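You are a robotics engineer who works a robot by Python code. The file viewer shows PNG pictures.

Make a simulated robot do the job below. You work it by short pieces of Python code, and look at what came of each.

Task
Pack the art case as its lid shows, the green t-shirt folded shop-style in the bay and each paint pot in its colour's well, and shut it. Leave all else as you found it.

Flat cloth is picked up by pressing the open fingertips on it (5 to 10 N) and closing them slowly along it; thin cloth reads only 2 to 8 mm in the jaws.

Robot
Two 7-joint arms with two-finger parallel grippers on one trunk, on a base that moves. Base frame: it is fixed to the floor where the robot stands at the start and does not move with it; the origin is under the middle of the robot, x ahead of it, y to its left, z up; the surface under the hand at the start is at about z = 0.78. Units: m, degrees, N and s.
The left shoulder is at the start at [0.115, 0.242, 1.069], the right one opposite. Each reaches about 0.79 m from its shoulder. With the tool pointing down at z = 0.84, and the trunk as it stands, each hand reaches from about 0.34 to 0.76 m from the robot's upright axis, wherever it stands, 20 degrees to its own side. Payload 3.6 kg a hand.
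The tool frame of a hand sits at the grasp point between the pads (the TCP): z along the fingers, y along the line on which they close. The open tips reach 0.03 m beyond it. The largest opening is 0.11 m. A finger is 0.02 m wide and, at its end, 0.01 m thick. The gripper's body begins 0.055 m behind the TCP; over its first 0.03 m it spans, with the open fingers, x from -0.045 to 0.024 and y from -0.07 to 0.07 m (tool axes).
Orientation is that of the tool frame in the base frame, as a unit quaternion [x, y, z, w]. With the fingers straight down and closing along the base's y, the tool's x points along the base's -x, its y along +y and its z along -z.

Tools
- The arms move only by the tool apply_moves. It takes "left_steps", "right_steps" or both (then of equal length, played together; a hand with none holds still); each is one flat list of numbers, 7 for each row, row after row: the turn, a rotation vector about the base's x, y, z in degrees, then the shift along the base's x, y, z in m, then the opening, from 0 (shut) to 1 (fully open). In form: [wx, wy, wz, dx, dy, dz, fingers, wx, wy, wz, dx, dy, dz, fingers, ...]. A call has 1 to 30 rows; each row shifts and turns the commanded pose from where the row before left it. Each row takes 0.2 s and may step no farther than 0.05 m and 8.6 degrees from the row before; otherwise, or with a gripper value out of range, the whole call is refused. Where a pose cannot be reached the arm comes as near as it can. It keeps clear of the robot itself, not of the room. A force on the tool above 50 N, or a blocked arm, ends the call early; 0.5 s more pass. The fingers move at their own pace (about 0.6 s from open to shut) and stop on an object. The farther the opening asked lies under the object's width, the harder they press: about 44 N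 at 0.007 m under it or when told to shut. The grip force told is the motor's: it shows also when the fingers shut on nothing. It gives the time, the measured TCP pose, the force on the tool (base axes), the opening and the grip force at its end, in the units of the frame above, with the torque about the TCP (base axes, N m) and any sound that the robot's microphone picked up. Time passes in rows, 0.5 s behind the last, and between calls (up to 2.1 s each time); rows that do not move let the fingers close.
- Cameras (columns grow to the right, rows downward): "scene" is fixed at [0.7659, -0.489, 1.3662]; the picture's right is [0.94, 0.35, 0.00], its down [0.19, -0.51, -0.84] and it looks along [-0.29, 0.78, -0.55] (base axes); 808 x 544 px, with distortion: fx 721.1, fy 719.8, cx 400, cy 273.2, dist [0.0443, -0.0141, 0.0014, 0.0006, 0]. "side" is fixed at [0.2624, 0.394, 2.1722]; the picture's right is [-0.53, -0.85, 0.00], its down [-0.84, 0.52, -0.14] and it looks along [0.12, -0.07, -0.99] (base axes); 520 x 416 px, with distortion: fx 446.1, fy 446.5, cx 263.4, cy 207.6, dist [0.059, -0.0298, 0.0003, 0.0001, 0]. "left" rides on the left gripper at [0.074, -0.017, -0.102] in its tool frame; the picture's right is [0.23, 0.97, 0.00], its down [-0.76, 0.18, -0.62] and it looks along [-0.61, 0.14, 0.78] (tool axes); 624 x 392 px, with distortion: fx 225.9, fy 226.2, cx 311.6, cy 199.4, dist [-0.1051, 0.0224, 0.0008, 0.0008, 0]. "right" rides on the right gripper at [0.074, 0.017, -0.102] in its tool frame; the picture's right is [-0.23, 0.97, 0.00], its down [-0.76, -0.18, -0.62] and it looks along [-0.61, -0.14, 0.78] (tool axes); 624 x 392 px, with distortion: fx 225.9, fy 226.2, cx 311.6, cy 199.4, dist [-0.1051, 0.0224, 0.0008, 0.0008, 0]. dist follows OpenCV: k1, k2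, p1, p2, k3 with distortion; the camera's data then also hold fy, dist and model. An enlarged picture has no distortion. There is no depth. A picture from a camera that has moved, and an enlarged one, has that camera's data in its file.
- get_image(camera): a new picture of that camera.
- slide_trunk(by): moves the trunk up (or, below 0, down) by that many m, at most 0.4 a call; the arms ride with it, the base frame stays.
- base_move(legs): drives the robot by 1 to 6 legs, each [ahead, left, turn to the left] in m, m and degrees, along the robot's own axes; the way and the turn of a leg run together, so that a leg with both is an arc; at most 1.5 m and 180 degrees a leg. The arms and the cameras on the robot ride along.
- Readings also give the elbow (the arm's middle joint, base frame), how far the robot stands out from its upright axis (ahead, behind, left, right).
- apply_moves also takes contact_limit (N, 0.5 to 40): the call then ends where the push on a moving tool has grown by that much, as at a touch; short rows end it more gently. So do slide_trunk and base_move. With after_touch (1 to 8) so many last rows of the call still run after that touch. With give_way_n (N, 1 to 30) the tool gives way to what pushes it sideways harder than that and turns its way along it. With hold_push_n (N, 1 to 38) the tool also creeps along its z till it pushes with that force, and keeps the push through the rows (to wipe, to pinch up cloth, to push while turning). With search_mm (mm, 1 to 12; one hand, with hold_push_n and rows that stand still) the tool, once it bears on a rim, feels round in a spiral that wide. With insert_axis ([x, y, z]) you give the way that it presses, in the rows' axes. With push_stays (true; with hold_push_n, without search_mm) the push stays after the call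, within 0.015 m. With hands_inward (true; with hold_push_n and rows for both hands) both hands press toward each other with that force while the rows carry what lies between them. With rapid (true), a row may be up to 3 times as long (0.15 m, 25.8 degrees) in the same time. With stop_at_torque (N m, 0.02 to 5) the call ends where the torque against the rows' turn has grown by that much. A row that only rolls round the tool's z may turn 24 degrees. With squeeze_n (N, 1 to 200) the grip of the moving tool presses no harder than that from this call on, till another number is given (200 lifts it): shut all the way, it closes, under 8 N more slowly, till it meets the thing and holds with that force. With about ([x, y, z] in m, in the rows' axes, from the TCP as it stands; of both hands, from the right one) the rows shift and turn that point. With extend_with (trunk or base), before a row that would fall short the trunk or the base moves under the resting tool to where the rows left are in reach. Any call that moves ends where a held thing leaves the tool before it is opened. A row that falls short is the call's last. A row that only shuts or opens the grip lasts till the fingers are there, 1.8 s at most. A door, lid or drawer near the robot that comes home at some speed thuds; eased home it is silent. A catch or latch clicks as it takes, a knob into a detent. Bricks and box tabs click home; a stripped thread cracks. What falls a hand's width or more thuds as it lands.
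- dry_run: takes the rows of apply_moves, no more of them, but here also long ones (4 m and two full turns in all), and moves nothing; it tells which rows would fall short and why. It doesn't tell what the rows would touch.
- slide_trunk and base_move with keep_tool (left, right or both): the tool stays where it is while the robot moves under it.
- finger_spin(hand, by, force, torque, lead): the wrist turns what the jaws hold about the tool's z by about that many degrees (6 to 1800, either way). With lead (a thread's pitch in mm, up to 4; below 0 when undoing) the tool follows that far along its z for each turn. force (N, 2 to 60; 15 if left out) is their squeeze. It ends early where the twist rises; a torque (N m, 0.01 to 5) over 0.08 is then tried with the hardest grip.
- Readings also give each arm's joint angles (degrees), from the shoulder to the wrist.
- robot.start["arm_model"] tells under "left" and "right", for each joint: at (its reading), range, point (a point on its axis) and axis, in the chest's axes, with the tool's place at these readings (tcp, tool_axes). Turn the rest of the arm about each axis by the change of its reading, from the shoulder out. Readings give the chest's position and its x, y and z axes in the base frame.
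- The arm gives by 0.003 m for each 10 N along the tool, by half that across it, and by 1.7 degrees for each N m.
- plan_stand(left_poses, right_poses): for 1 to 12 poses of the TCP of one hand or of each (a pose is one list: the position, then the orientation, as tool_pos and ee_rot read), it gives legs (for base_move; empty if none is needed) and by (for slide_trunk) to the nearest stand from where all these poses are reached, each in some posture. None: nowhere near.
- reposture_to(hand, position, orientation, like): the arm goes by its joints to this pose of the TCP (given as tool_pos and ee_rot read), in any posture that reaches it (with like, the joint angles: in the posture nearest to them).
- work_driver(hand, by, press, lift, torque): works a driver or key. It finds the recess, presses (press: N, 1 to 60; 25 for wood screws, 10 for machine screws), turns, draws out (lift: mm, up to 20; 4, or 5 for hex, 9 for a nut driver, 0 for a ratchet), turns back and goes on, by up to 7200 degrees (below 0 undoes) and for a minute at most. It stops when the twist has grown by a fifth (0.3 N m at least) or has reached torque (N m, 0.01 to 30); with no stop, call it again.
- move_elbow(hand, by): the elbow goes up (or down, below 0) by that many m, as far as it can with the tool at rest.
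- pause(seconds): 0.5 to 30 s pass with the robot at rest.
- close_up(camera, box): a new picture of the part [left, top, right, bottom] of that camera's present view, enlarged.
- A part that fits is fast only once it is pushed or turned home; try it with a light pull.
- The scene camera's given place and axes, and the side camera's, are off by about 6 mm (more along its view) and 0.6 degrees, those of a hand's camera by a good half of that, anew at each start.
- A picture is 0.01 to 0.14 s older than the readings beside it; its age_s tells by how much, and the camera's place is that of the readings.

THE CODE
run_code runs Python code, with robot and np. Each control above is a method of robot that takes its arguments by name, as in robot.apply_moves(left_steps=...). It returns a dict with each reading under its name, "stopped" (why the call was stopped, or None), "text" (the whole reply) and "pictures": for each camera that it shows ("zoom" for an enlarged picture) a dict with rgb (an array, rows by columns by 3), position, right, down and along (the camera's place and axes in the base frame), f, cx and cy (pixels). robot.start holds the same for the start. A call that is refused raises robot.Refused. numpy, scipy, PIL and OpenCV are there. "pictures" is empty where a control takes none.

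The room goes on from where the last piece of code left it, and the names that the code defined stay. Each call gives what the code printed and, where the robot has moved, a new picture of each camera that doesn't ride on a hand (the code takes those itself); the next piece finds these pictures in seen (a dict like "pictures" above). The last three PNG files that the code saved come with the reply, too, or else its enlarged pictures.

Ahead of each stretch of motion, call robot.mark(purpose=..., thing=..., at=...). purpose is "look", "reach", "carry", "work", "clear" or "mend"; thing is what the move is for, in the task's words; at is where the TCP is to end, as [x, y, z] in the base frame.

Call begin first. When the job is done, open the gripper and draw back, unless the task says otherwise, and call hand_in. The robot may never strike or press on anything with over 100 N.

Request:
begin()

```text
The code runs in /workdir/runs/start0.
t: 0.0
left_tool_pos: [0.522, 0.2417, 0.9456]
left_ee_rot: [0.001, 1.0, 0.0, 0.001]
left_contact_force: [0.3, -0.2, -0.8]
left_moment: [0.01, 0.02, -0.02]
left_gripper_width: 0.1096
left_grasp_force: 0.1
left_joint angles: [106.1, 49.4, -78.5, 105.1, 138.6, -126.8, 101.2]
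left_elbow: [0.3399, 0.4601, 1.079]
right_tool_pos: [0.435, 0.0441, 1.0224]
right_ee_rot: [0.0, 1.0, 0.001, -0.001]
right_contact_force: [0.3, -0.8, 0.3]
right_moment: [0.0, -0.01, -0.01]
right_gripper_width: 0.1102
right_grasp_force: 0.1
right_joint angles: [129.6, 5.6, -90.2, 93.8, -101.5, 110.3, -127.3]
right_elbow: [0.4036, -0.2424, 1.2005]
trunk travel left (down, up): [-0.188, 0.575]
robot x, y, heading: [0.0009, -0.0017, -0.1]
stands out: [0.576, 0.279, 0.53, 0.307]
chest position: [0.0971, -0.0002, 1.0737]
chest axes: [[0.9639, 0.0, -0.2664], [0.0, 1.0, -0.0001], [0.2664, 0.0001, 0.9639]]
at 0 s; pictures: scene, side
```

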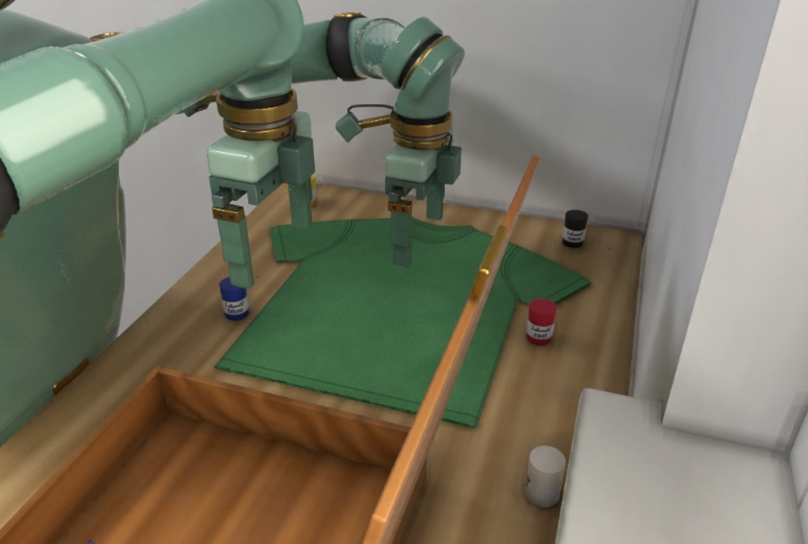

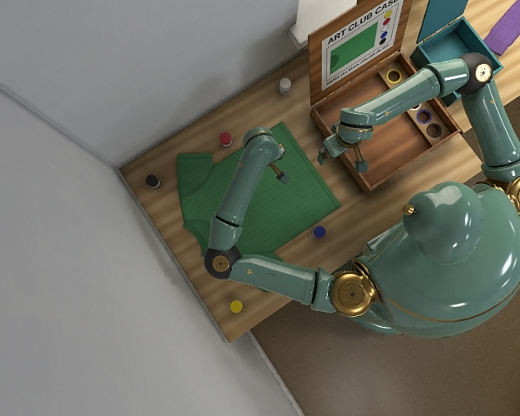

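```python
from PIL import Image
import cv2
print(robot.start.keys())
for k,v in robot.start['pictures'].items():
    print(k,{a:(b if a!='rgb' else b.shape) for a,b in v.items()})
def save(p,name,scale=1):
    im=Image.fromarray(p['rgb'])
    if scale!=1: im=im.resize((int(im.width*scale),int(im.height*scale)),Image.LANCZOS)
    im.save(name)
z=robot.close_up(camera='side',box=[300,0,420,100])
print(z['text'])
save(z['pictures']['zoom'],'z1.png')
l=robot.get_image(camera='left'); r=robot.get_image(camera='right')
save(l['pictures']['left'],'l.png',1.5); save(r['pictures']['right'],'r.png',1.5)
```

```text
dict_keys(['stopped', 'text', 't', 'left_tool_pos', 'left_ee_rot', 'left_contact_force', 'left_moment', 'left_gripper_width', 'left_grasp_force', 'left_joint angles', 'left_elbow', 'right_tool_pos', 'right_ee_rot', 'right_contact_force', 'right_moment', 'right_gripper_width', 'right_grasp_force', 'right_joint angles', 'right_elbow', 'trunk travel left (down, up)', 'robot x, y, heading', 'stands out', 'chest position', 'chest axes', 'pictures', 'arm_model'])
scene {'position': array([ 0.7659, -0.489 ,  1.3662]), 'right': array([0.9371, 0.3491, 0.    ]), 'down': array([ 0.1913, -0.5134, -0.8366]), 'along': array([-0.2921,  0.7839, -0.5478]), 'f': 721.1, 'cx': 400.0, 'cy': 273.2, 'fy': 719.8, 'dist': array([ 0.0443, -0.0141,  0.0014,  0.0006,  0.    ]), 'model': 'radial', 'age_s': 0.026, 'rgb': (544, 808, 3)}
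right {'position': array([0.3621, 0.0614, 1.1245]), 'right': array([2.268e-01, 9.740e-01, 3.000e-04]), 'down': array([ 0.7631, -0.1779,  0.6214]), 'along': array([ 0.6052, -0.1407, -0.7836]), 'f': 225.9, 'cx': 311.6, 'cy': 199.4, 'fy': 226.2, 'dist': array([-0.1051,  0.0224,  0.0008,  0.0008,  0.    ]), 'model': 'radial', 'age_s': 0.049, 'rgb': (392, 624, 3)}
left {'position': array([0.4481, 0.2254, 1.0477]), 'right': array([-2.285e-01,  9.736e-01,  5.000e-04]), 'down': array([0.7611, 0.1783, 0.6237]), 'along': array([ 0.6071,  0.1429, -0.7817]), 'f': 225.9, 'cx': 311.6, 'cy': 199.4, 'fy': 226.2, 'dist': array([-0.1051,  0.0224,  0.0008,  0.0008,  0.    ]), 'model': 'radial', 'age_s': 0.026, 'rgb': (392, 624, 3)}
side {'position': array([0.2624, 0.394 , 2.1722]), 'right': array([-0.525 , -0.8511,  0.    ]), 'down': array([-0.8426,  0.5197, -0.1413]), 'along': array([ 0.1203, -0.0742, -0.99  ]), 'f': 446.1, 'cx': 263.4, 'cy': 207.6, 'fy': 446.5, 'dist': array([ 0.059 , -0.0298,  0.0003,  0.0001,  0.    ]), 'model': 'radial', 'age_s': 0.026, 'rgb': (416, 520, 3)}
4.23 times; it has an f, cx and cy of its own
at 0 s; pictures: z1.png, l.png, r.png
```

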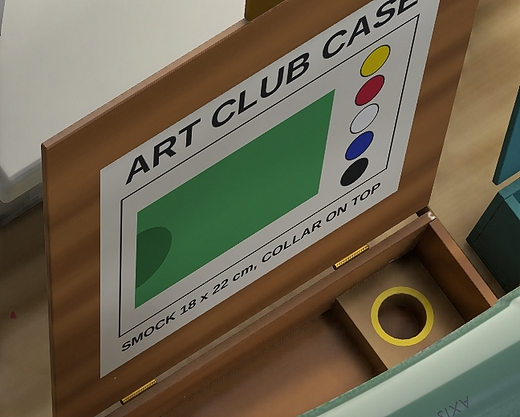

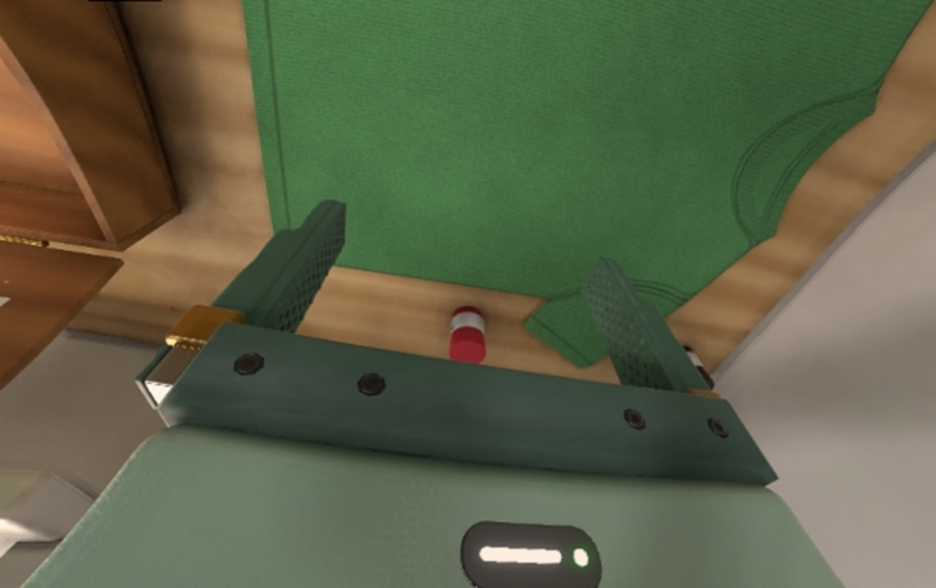

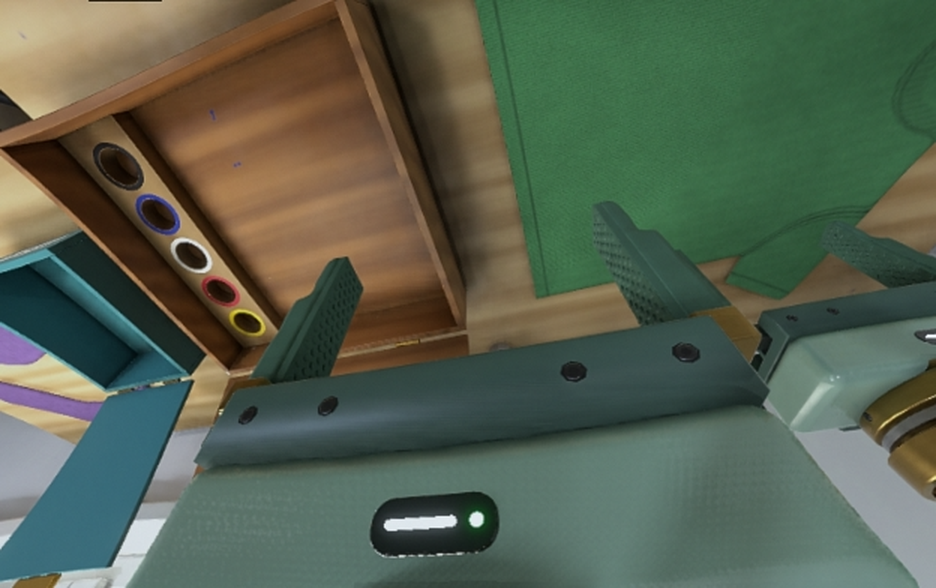

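```python
z=robot.close_up(camera='side',box=[140,100,360,300]); save(z['pictures']['zoom'],'z1.png',2); zs_shirt=z['pictures']['zoom']
z=robot.close_up(camera='side',box=[300,30,480,200]); save(z['pictures']['zoom'],'z2.png',2); zs_case=z['pictures']['zoom']
z=robot.close_up(camera='scene',box=[200,180,620,460]); save(z['pictures']['zoom'],'z3.png',1.5); zc_shirt=z['pictures']['zoom']
for p in (zs_shirt,zs_case,zc_shirt): print({a:(b if a!='rgb' else b.shape) for a,b in p.items()})
print(robot.start['arm_model'])
```

```text
{'position': array([0.2624, 0.394 , 2.1722]), 'right': array([-0.525 , -0.8511,  0.    ]), 'down': array([-0.8426,  0.5197, -0.1413]), 'along': array([ 0.1203, -0.0742, -0.99  ]), 'f': 934.1, 'cx': 287.7, 'cy': 224.4, 'age_s': 0.026, 'rgb': (417, 520, 3)}
{'position': array([0.2624, 0.394 , 2.1722]), 'right': array([-0.525 , -0.8511,  0.    ]), 'down': array([-0.8426,  0.5197, -0.1413]), 'along': array([ 0.1203, -0.0742, -0.99  ]), 'f': 1105.7, 'cx': -50.3, 'cy': 435.9, 'age_s': 0.026, 'rgb': (417, 520, 3)}
{'position': array([ 0.7659, -0.489 ,  1.3662]), 'right': array([0.9371, 0.3491, 0.    ]), 'down': array([ 0.1913, -0.5134, -0.8366]), 'along': array([-0.2921,  0.7839, -0.5478]), 'f': 1393.0, 'cx': 385.0, 'cy': 182.6, 'age_s': 0.026, 'rgb': (545, 808, 3)}
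{'left': {'at': [106.09, 49.38, -78.46, 105.11, 138.58, -126.81, 101.16], 'range': [[-66.0, 170.0], [-23.0, 147.0], [-147.0, 147.0], [2.0, 144.0], [-164.0, 164.0], [-164.0, 164.0], [-172.0, 172.0]], 'point': [[0.0192, 0.1735, 0.0001], [0.0192, 0.2416, 0.0002], [0.0777, 0.3126, 0.0171], [0.2336, 0.4598, 0.0682], [0.2998, 0.4013, 0.1075], [0.3924, 0.2419, 0.1736], [0.4071, 0.2419, 0.1206]], 'axis': [[0.0, -1.0, -0.0001], [-0.2777, -0.0001, 0.9607], [-0.6255, -0.759, -0.1809], [0.418, -0.1301, -0.8991], [-0.4731, 0.8137, -0.3377], [-0.9524, 0.1669, 0.2552], [-0.2669, 0.0002, 0.9637]], 'slides': [False, False, False, False, False, False, False], 'tcp': [0.4431, 0.2419, -0.0095], 'tool_axes': [[-0.9637, -0.0008, -0.2669], [-0.0008, 1.0, -0.0004], [0.2669, -0.0002, -0.9637]]}, 'right': {'at': [129.63, 5.57, -90.15, 93.84, -101.47, 110.31, -127.35], 'range': [[-66.0, 170.0], [-23.0, 147.0], [-147.0, 147.0], [2.0, 144.0], [-164.0, 164.0], [-164.0, 164.0], [-172.0, 172.0]], 'point': [[0.0192, -0.1738, 0.0001], [0.0192, -0.2419, 0.0001], [0.0909, -0.251, 0.0596], [0.2605, -0.2431, 0.2001], [0.2852, -0.1519, 0.2203], [0.2901, 0.0439, 0.2237], [0.3047, 0.0439, 0.1707]], 'axis': [[0.0, -1.0, -0.0001], [0.6384, 0.0001, -0.7697], [0.7661, -0.097, 0.6354], [-0.6382, 0.0026, 0.7699], [0.0249, 0.9995, 0.0173], [-0.5306, 0.5252, -0.6653], [0.2661, 0.0, -0.964]], 'slides': [False, False, False, False, False, False, False], 'tcp': [0.3406, 0.0439, 0.0405], 'tool_axes': [[-0.964, -0.0002, -0.2661], [-0.0002, 1.0, -0.0001], [0.2661, 0.0, -0.964]]}}
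at 0 s; pictures: z1.png, z2.png, z3.png
```

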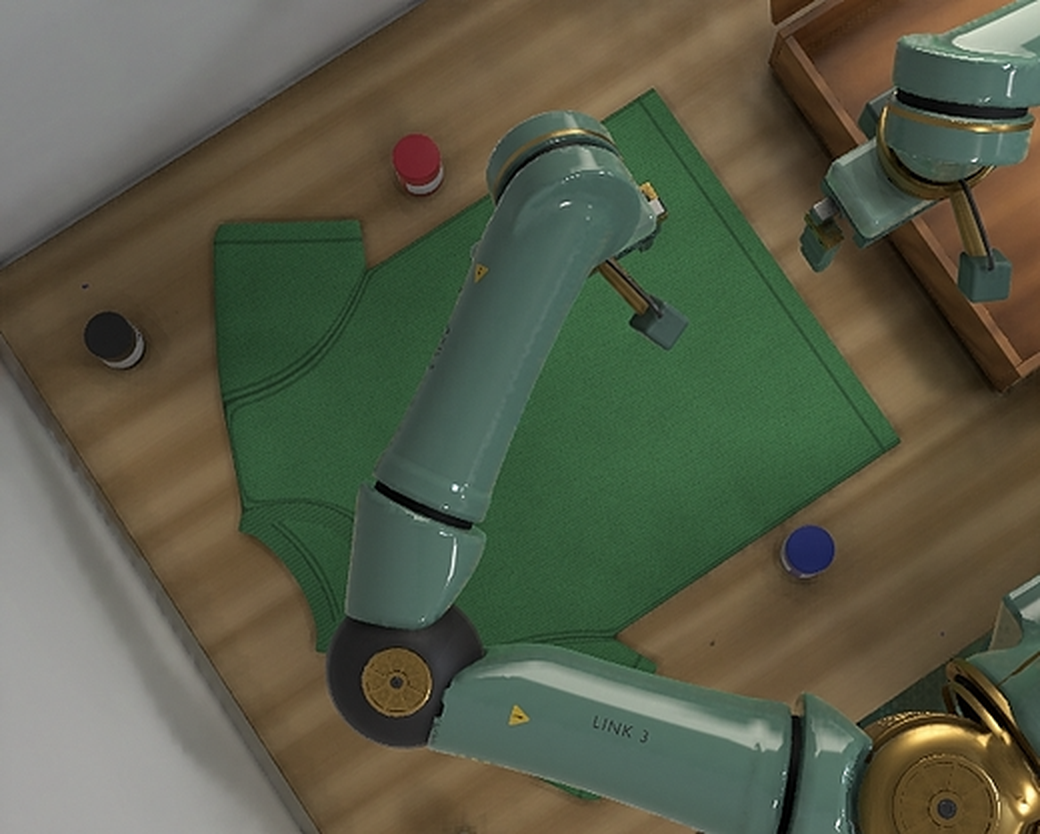

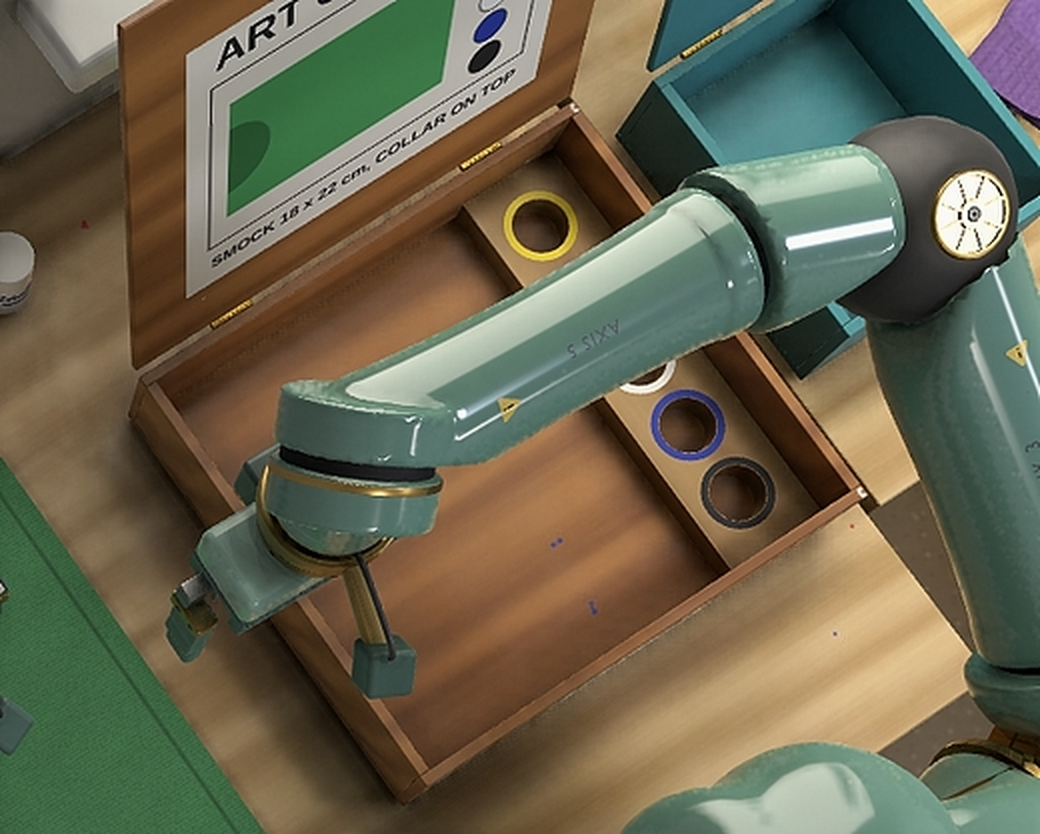

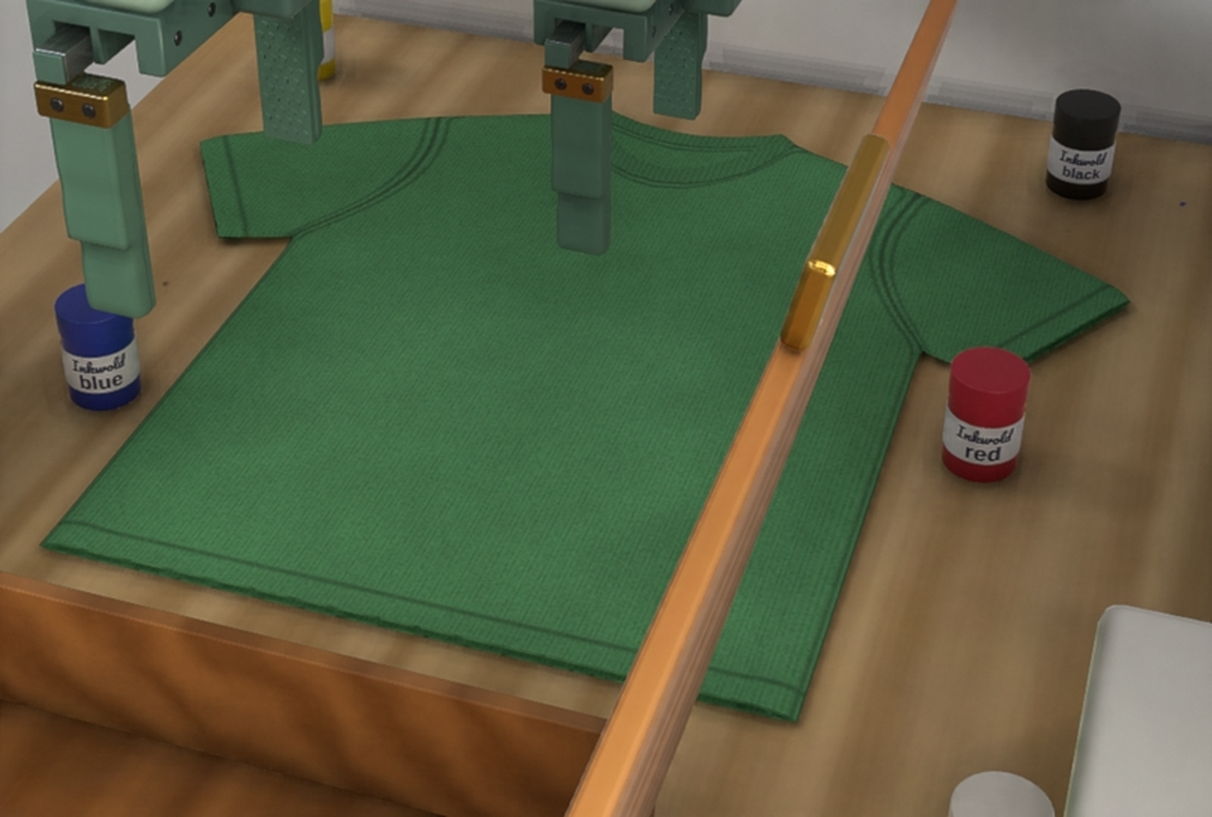

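```python
from PIL import ImageDraw
def camK(p):
    K=np.array([[p['f'],0,p['cx']],[0,p.get('fy',p['f']),p['cy']],[0,0,1.]])
    d=np.array(p.get('dist',np.zeros(5)),float) if p.get('dist',None) is not None else np.zeros(5)
    R=np.array([p['right'],p['down'],p['along']],float)
    U,_,Vt=np.linalg.svd(R); R=U@Vt
    return K,d,R,np.array(p['position'],float)
def proj(p,P):
    K,d,R,c=camK(p); P=np.atleast_2d(np.array(P,float))
    Q=(P-c)@R.T
    x=Q[:,0]/Q[:,2]; y=Q[:,1]/Q[:,2]; r2=x*x+y*y
    rad=1+d[0]*r2+d[1]*r2*r2+d[4]*r2**3
    xd=x*rad+2*d[2]*x*y+d[3]*(r2+2*x*x); yd=y*rad+d[2]*(r2+2*y*y)+2*d[3]*x*y
    uv=np.stack([K[0,0]*xd+K[0,2],K[1,1]*yd+K[1,2]],1)
    uv[(Q[:,2]<=0.01)|(r2>5)]=-1e4
    return uv
def ray(p,uv):
    K,d,R,c=camK(p)
    n=cv2.undistortPointsIter(np.array(uv,float).reshape(-1,1,2),K,d,None,None,(cv2.TERM_CRITERIA_COUNT|cv2.TERM_CRITERIA_EPS,100,1e-9)).reshape(-1,2)
    v=np.c_[n,np.ones(len(n))]@R
    return c,v/np.linalg.norm(v,axis=1,keepdims=True)
def onz(p,uv,z):
    c,v=ray(p,uv); t=(z-c[2])/v[:,2]
    return c+v*t[:,None]
def tri(obs):
    A=np.zeros((3,3));b=np.zeros(3);L=[]
    for p,uv in obs:
        c,v=ray(p,[uv]);v=v[0];M=np.eye(3)-np.outer(v,v);A+=M;b+=M@c;L.append((c,M))
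    X=np.linalg.solve(A,b)
    return X,[round(float(np.linalg.norm(M@(X-c))),4) for c,M in L]
def ortho(p,z,xr,yr,name=None,res=0.001,grid=0.05,pts=None):
    # picture: up = +x, left = +y
    H=int(round((xr[1]-xr[0])/res)); W=int(round((yr[1]-yr[0])/res))
    xs=xr[1]-np.arange(H)*res; ys=yr[1]-np.arange(W)*res
    X,Y=np.meshgrid(xs,ys,indexing='ij')
    uv=proj(p,np.c_[X.ravel(),Y.ravel(),np.full(X.size,z)]).astype(np.float32)
    im=cv2.remap(p['rgb'],uv[:,0].reshape(H,W),uv[:,1].reshape(H,W),cv2.INTER_CUBIC)
    if name:
        I=Image.fromarray(im).convert('RGBA'); O=Image.new('RGBA',I.size,(0,0,0,0)); D=ImageDraw.Draw(O)
        if grid:
            for x in np.arange(np.ceil(xr[0]/grid)*grid,xr[1],grid):
                r=(xr[1]-x)/res; D.line([(0,r),(W,r)],fill=(255,255,255,70)); D.text((2,r+1),'%.2f'%x,fill=(255,255,0,255))
            for y in np.arange(np.ceil(yr[0]/grid)*grid,yr[1],grid):
                c=(yr[1]-y)/res; D.line([(c,0),(c,H)],fill=(255,255,255,70)); D.text((c+2,2),'%.2f'%y,fill=(255,255,0,255))
        if pts is not None:
            for q in pts:
                r=(xr[1]-q[0])/res;c=(yr[1]-q[1])/res; D.ellipse([c-3,r-3,c+3,r+3],outline=(255,0,255,255))
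        Image.alpha_composite(I,O).convert('RGB').save(name)
    return im
S0=robot.start['pictures']
ortho(S0['side'],0.78,(0.1,1.0),(-0.65,0.75),'o1.png',res=0.00125)
ortho(S0['scene'],0.78,(0.1,1.0),(-0.3,0.75),'o2.png',res=0.001)
ortho(zs_shirt,0.78,(0.2,0.9),(0.0,0.7),'o3.png',res=0.0008)
```

```text
at 0 s; pictures: o1.png, o2.png, o3.png
```

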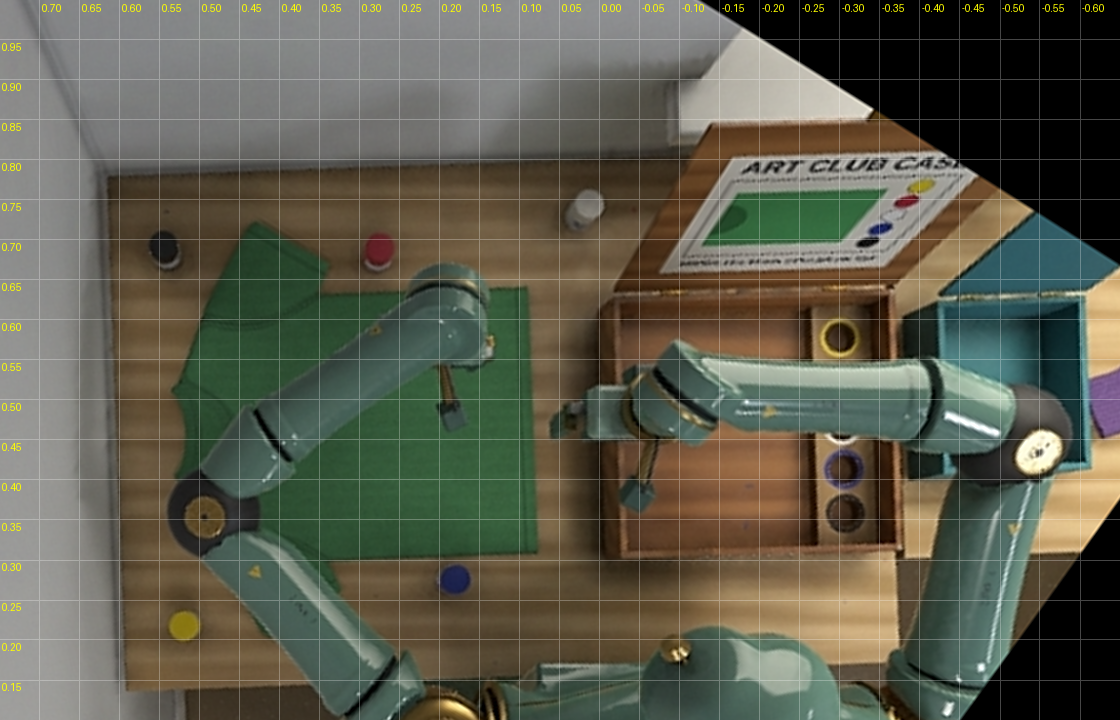

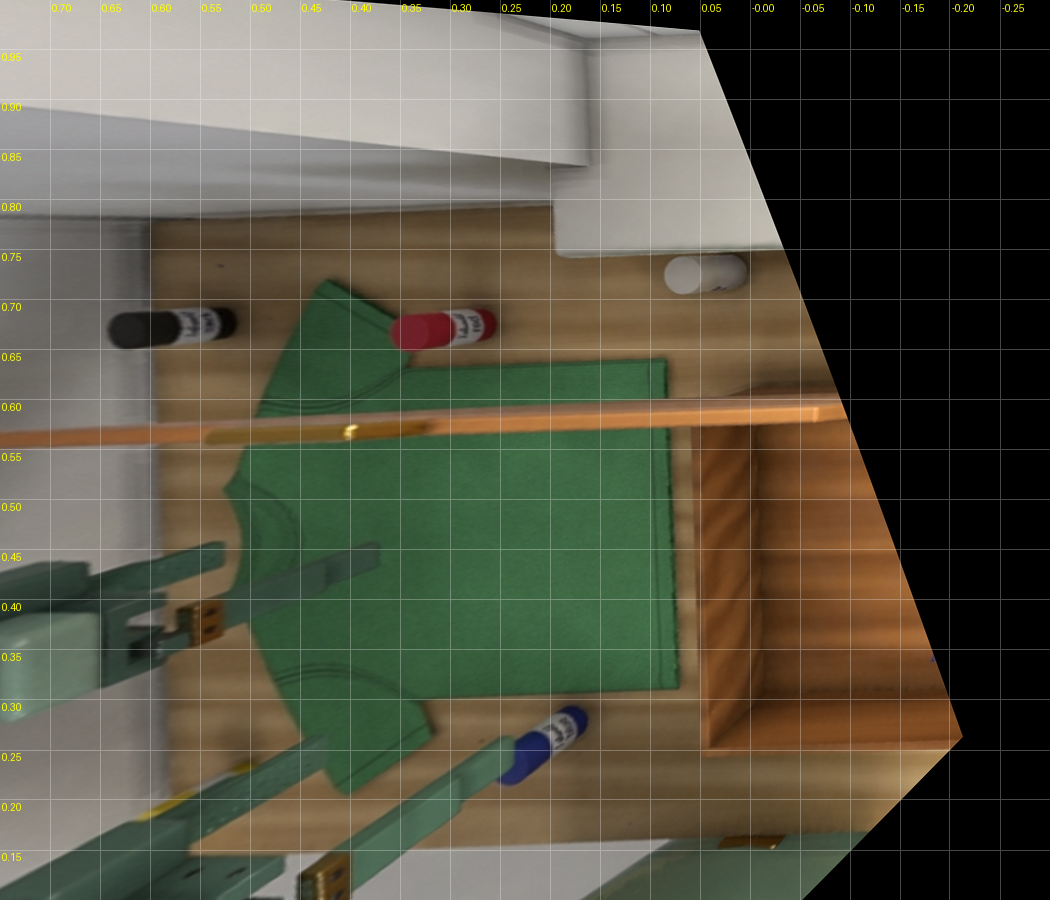

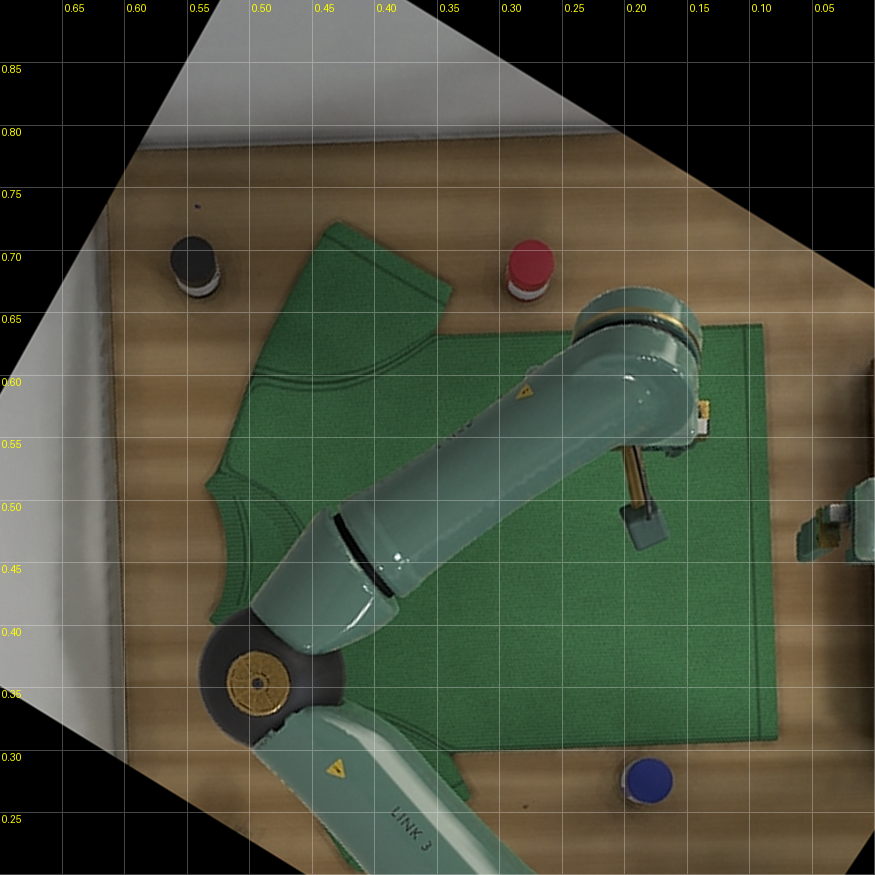

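```python
z=robot.close_up(camera='side',box=[280,150,520,400]); save(z['pictures']['zoom'],'z1.png',2)
z=robot.close_up(camera='left',box=[450,20,624,200]); save(z['pictures']['zoom'],'z2.png',1.5)
z=robot.close_up(camera='scene',box=[420,140,660,320]); save(z['pictures']['zoom'],'z3.png',1.2)
d=robot.dry_run(left_steps=[0,0,0,0.1,0.2,-0.1,1])
print(d)
```

```text
{'stopped': None, 'text': 'every row is in reach', 'every row is in reach': '', 'pictures': {}}
at 0 s; pictures: scene, side, z1.png, z2.png, z3.png
```

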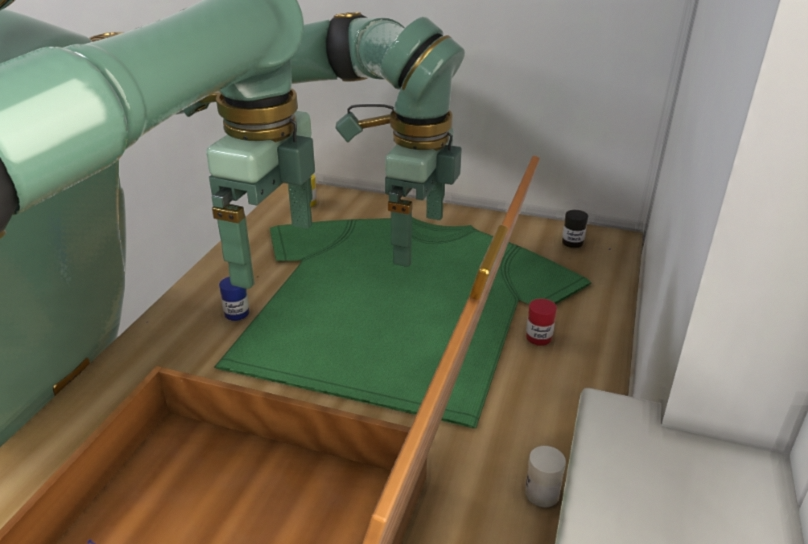

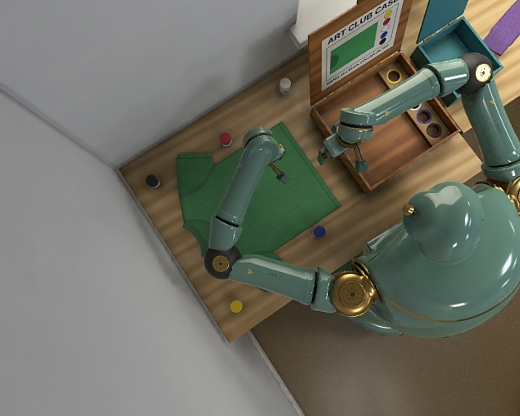

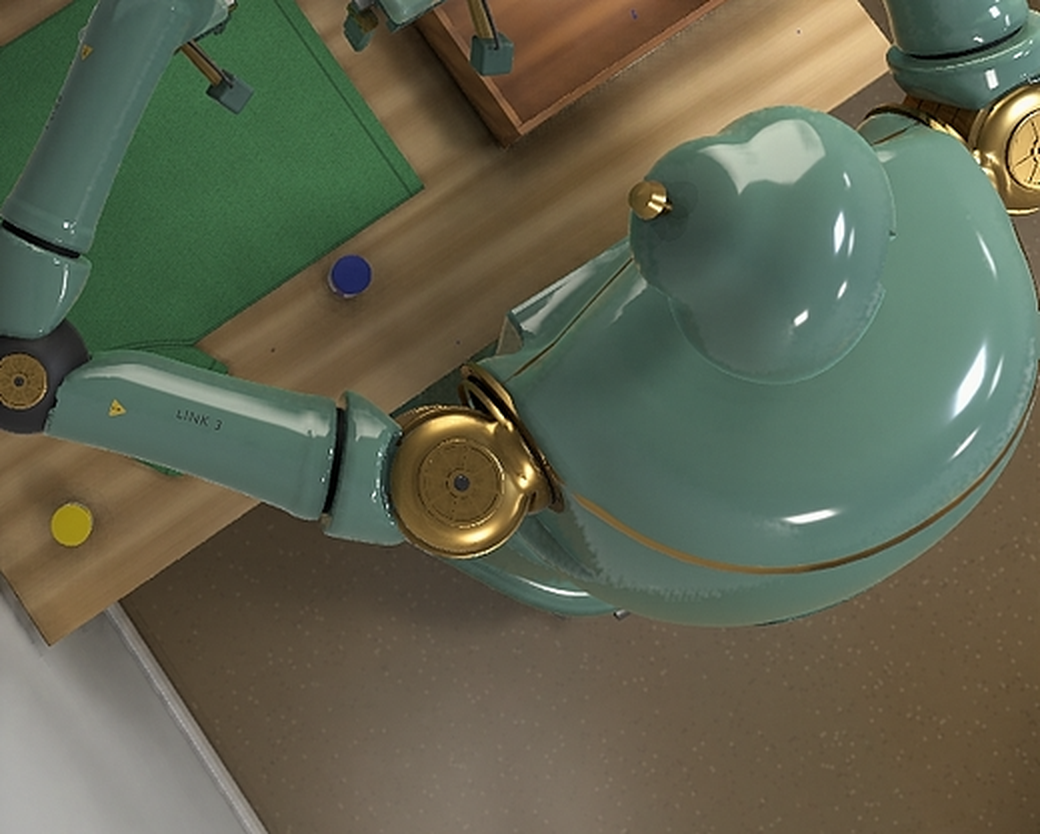

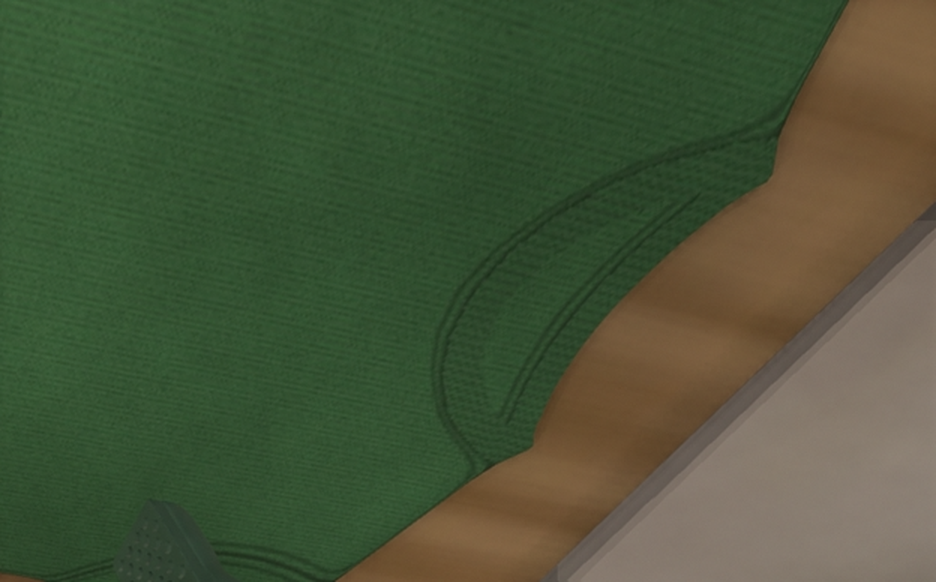

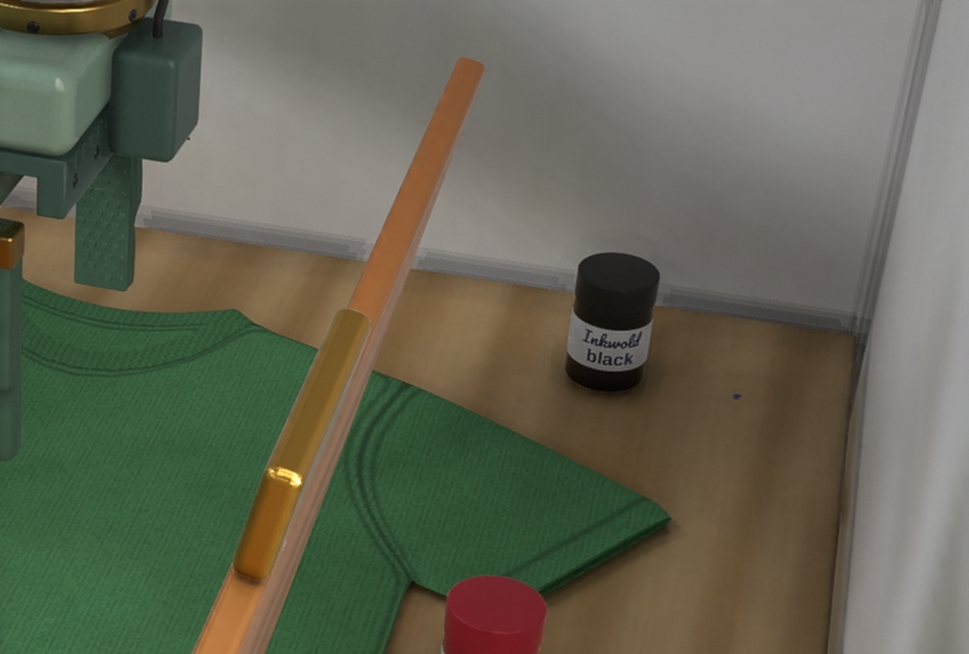

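```python
ortho(S0['left'],0.78,(0.3,0.8),(-0.1,0.65),'o1.png',res=0.0007)
ortho(S0['right'],0.78,(0.2,0.8),(-0.45,0.5),'o2.png',res=0.0008)
z=robot.close_up(camera='right',box=[0,0,330,270]); zr_case=z['pictures']['zoom']; save(zr_case,'z1.png',2)
print({a:(b if a!='rgb' else b.shape) for a,b in zr_case.items()})
```

```text
{'position': array([0.3621, 0.0614, 1.1245]), 'right': array([2.268e-01, 9.740e-01, 3.000e-04]), 'down': array([ 0.7631, -0.1779,  0.6214]), 'along': array([ 0.6052, -0.1407, -0.7836]), 'f': 288.5, 'cx': 467.8, 'cy': 286.3, 'age_s': 0.049, 'rgb': (388, 624, 3)}
at 0 s; pictures: o1.png, o2.png, z1.png
```

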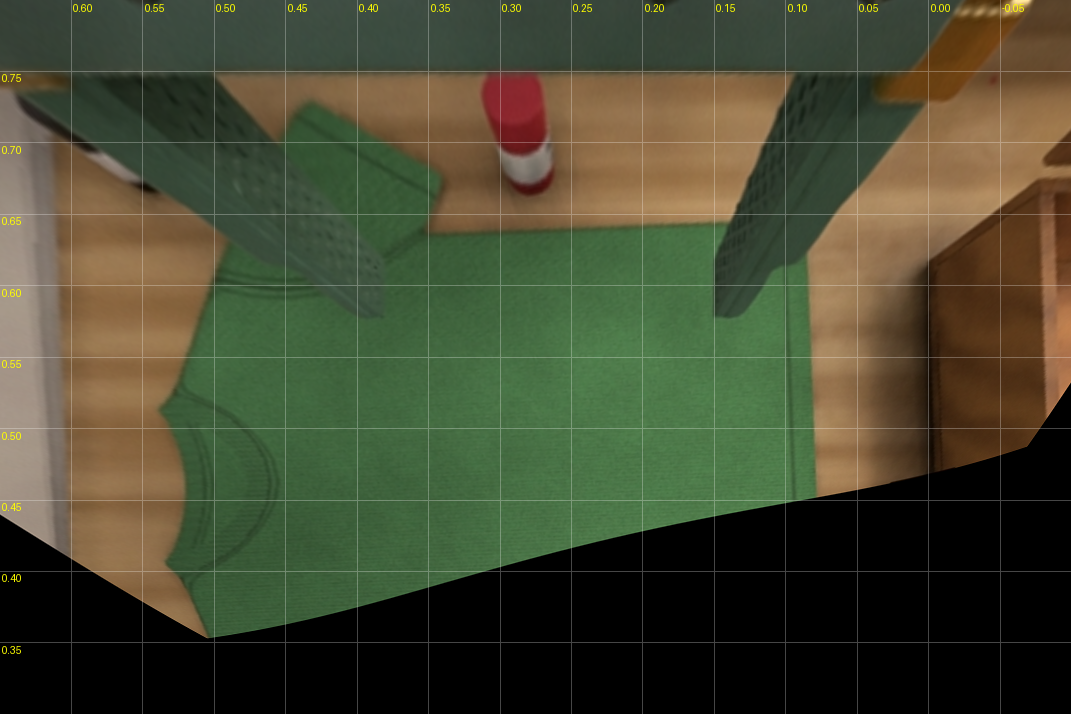

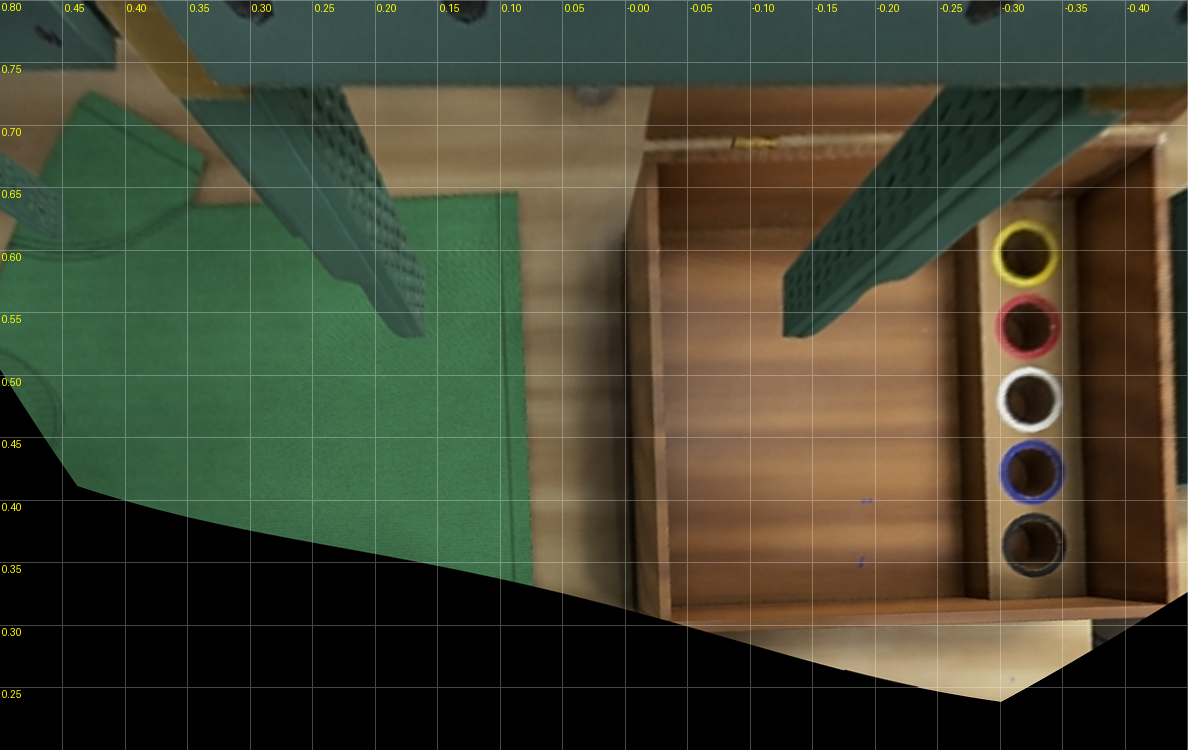

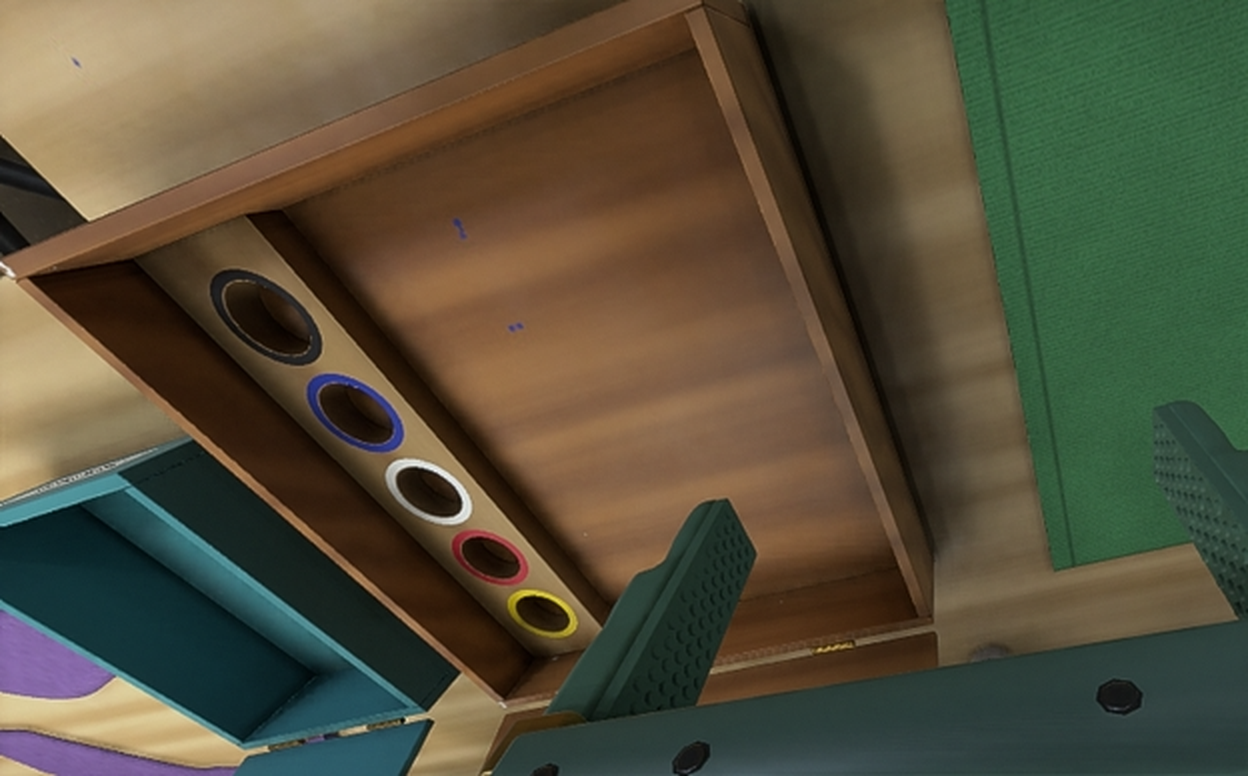

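```python
def cu(cam,box,name=None,scale=1):
    p=robot.close_up(camera=cam,box=box)['pictures']['zoom']
    if name: save(p,name,scale)
    return p
h=lambda u,v,s=2:((u+0.5)/s-0.5,(v+0.5)/s-0.5)
for nm,a,b in [('black',(738,492),(265,316)),('blue',(688,425),(355,412)),('yellow',(540,226),(542,613)),('rimNR',(862,493),(6,268)),('rimFR',(574,104),(503,708)),('hingeL',(231,316),(833,648))]:
    print(nm,*tri([(zs_case,h(*a)),(zr_case,h(*b))]))
# pots: cap centres
for nm,a,b in [('red',(417,156),(989,369)),('black',(109,334),(1087,102)),('blue',(809,549),(94,305))]:
    print(nm,*tri([(zs_shirt,h(*a)),(zc_shirt,h(*b,1.5))]))
print('white',*tri([(S0['side'],(285,83)),(S0['scene'],(547,461))]))
print('lid top left',*tri([(zs_case,h(120,27)),(S0['scene'],(535,157))]))
print('hem far',*tri([(zs_shirt,h(653,88)),(zc_shirt,h(798,720,1.5)),(zr_case,h(1055,570))]))
print('hem near',*tri([(zs_shirt,h(900,440)),(zc_shirt,h(41,544,1.5))]))
print('sleeve',*tri([(zs_shirt,h(216,226)),(zc_shirt,h(1128,298,1.5))]))
a=cu('side',[270,0,400,104],'z1.png',2)
b=cu('scene',[440,360,700,544],'z2.png',1.2)
c=cu('side',[200,260,290,350],'z3.png',1.5)
zs_lid=a; zs_yel=c
```

```text
black [ 0.35919934 -0.29269415  0.80925193] [0.0034, 0.0034]
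blue [ 0.4122613  -0.28859187  0.81202994] [0.0033, 0.0033]
yellow [ 0.57031601 -0.28025088  0.81621803] [0.0016, 0.0016]
rimNR [ 0.31686723 -0.33934549  0.84737786] [0.0047, 0.0047]
rimFR [ 0.61778993 -0.32335829  0.85677022] [0.0023, 0.0023]
hingeL [ 0.61067646 -0.06383873  0.86113512] [0.0012, 0.0012]
red [0.67524684 0.27768519 0.82504749] [0.0009, 0.0009]
black [0.67741171 0.53966545 0.82617176] [0.0013, 0.0013]
blue [0.27498497 0.18692903 0.82209326] [0.0008, 0.0008]
white [0.7291333  0.02503216 0.82180782] [0.0007, 0.0007]
lid top left [0.68843746 0.00279885 1.14845919] [0.0006, 0.0006]
hem far [0.64295127 0.08846273 0.77871982] [0.0025, 0.0017, 0.003]
hem near [0.30899287 0.07676307 0.77560173] [0.0007, 0.0007]
sleeve [0.72221914 0.43311437 0.77644914] [0.0022, 0.0022]
at 0 s; pictures: z1.png, z2.png, z3.png
```

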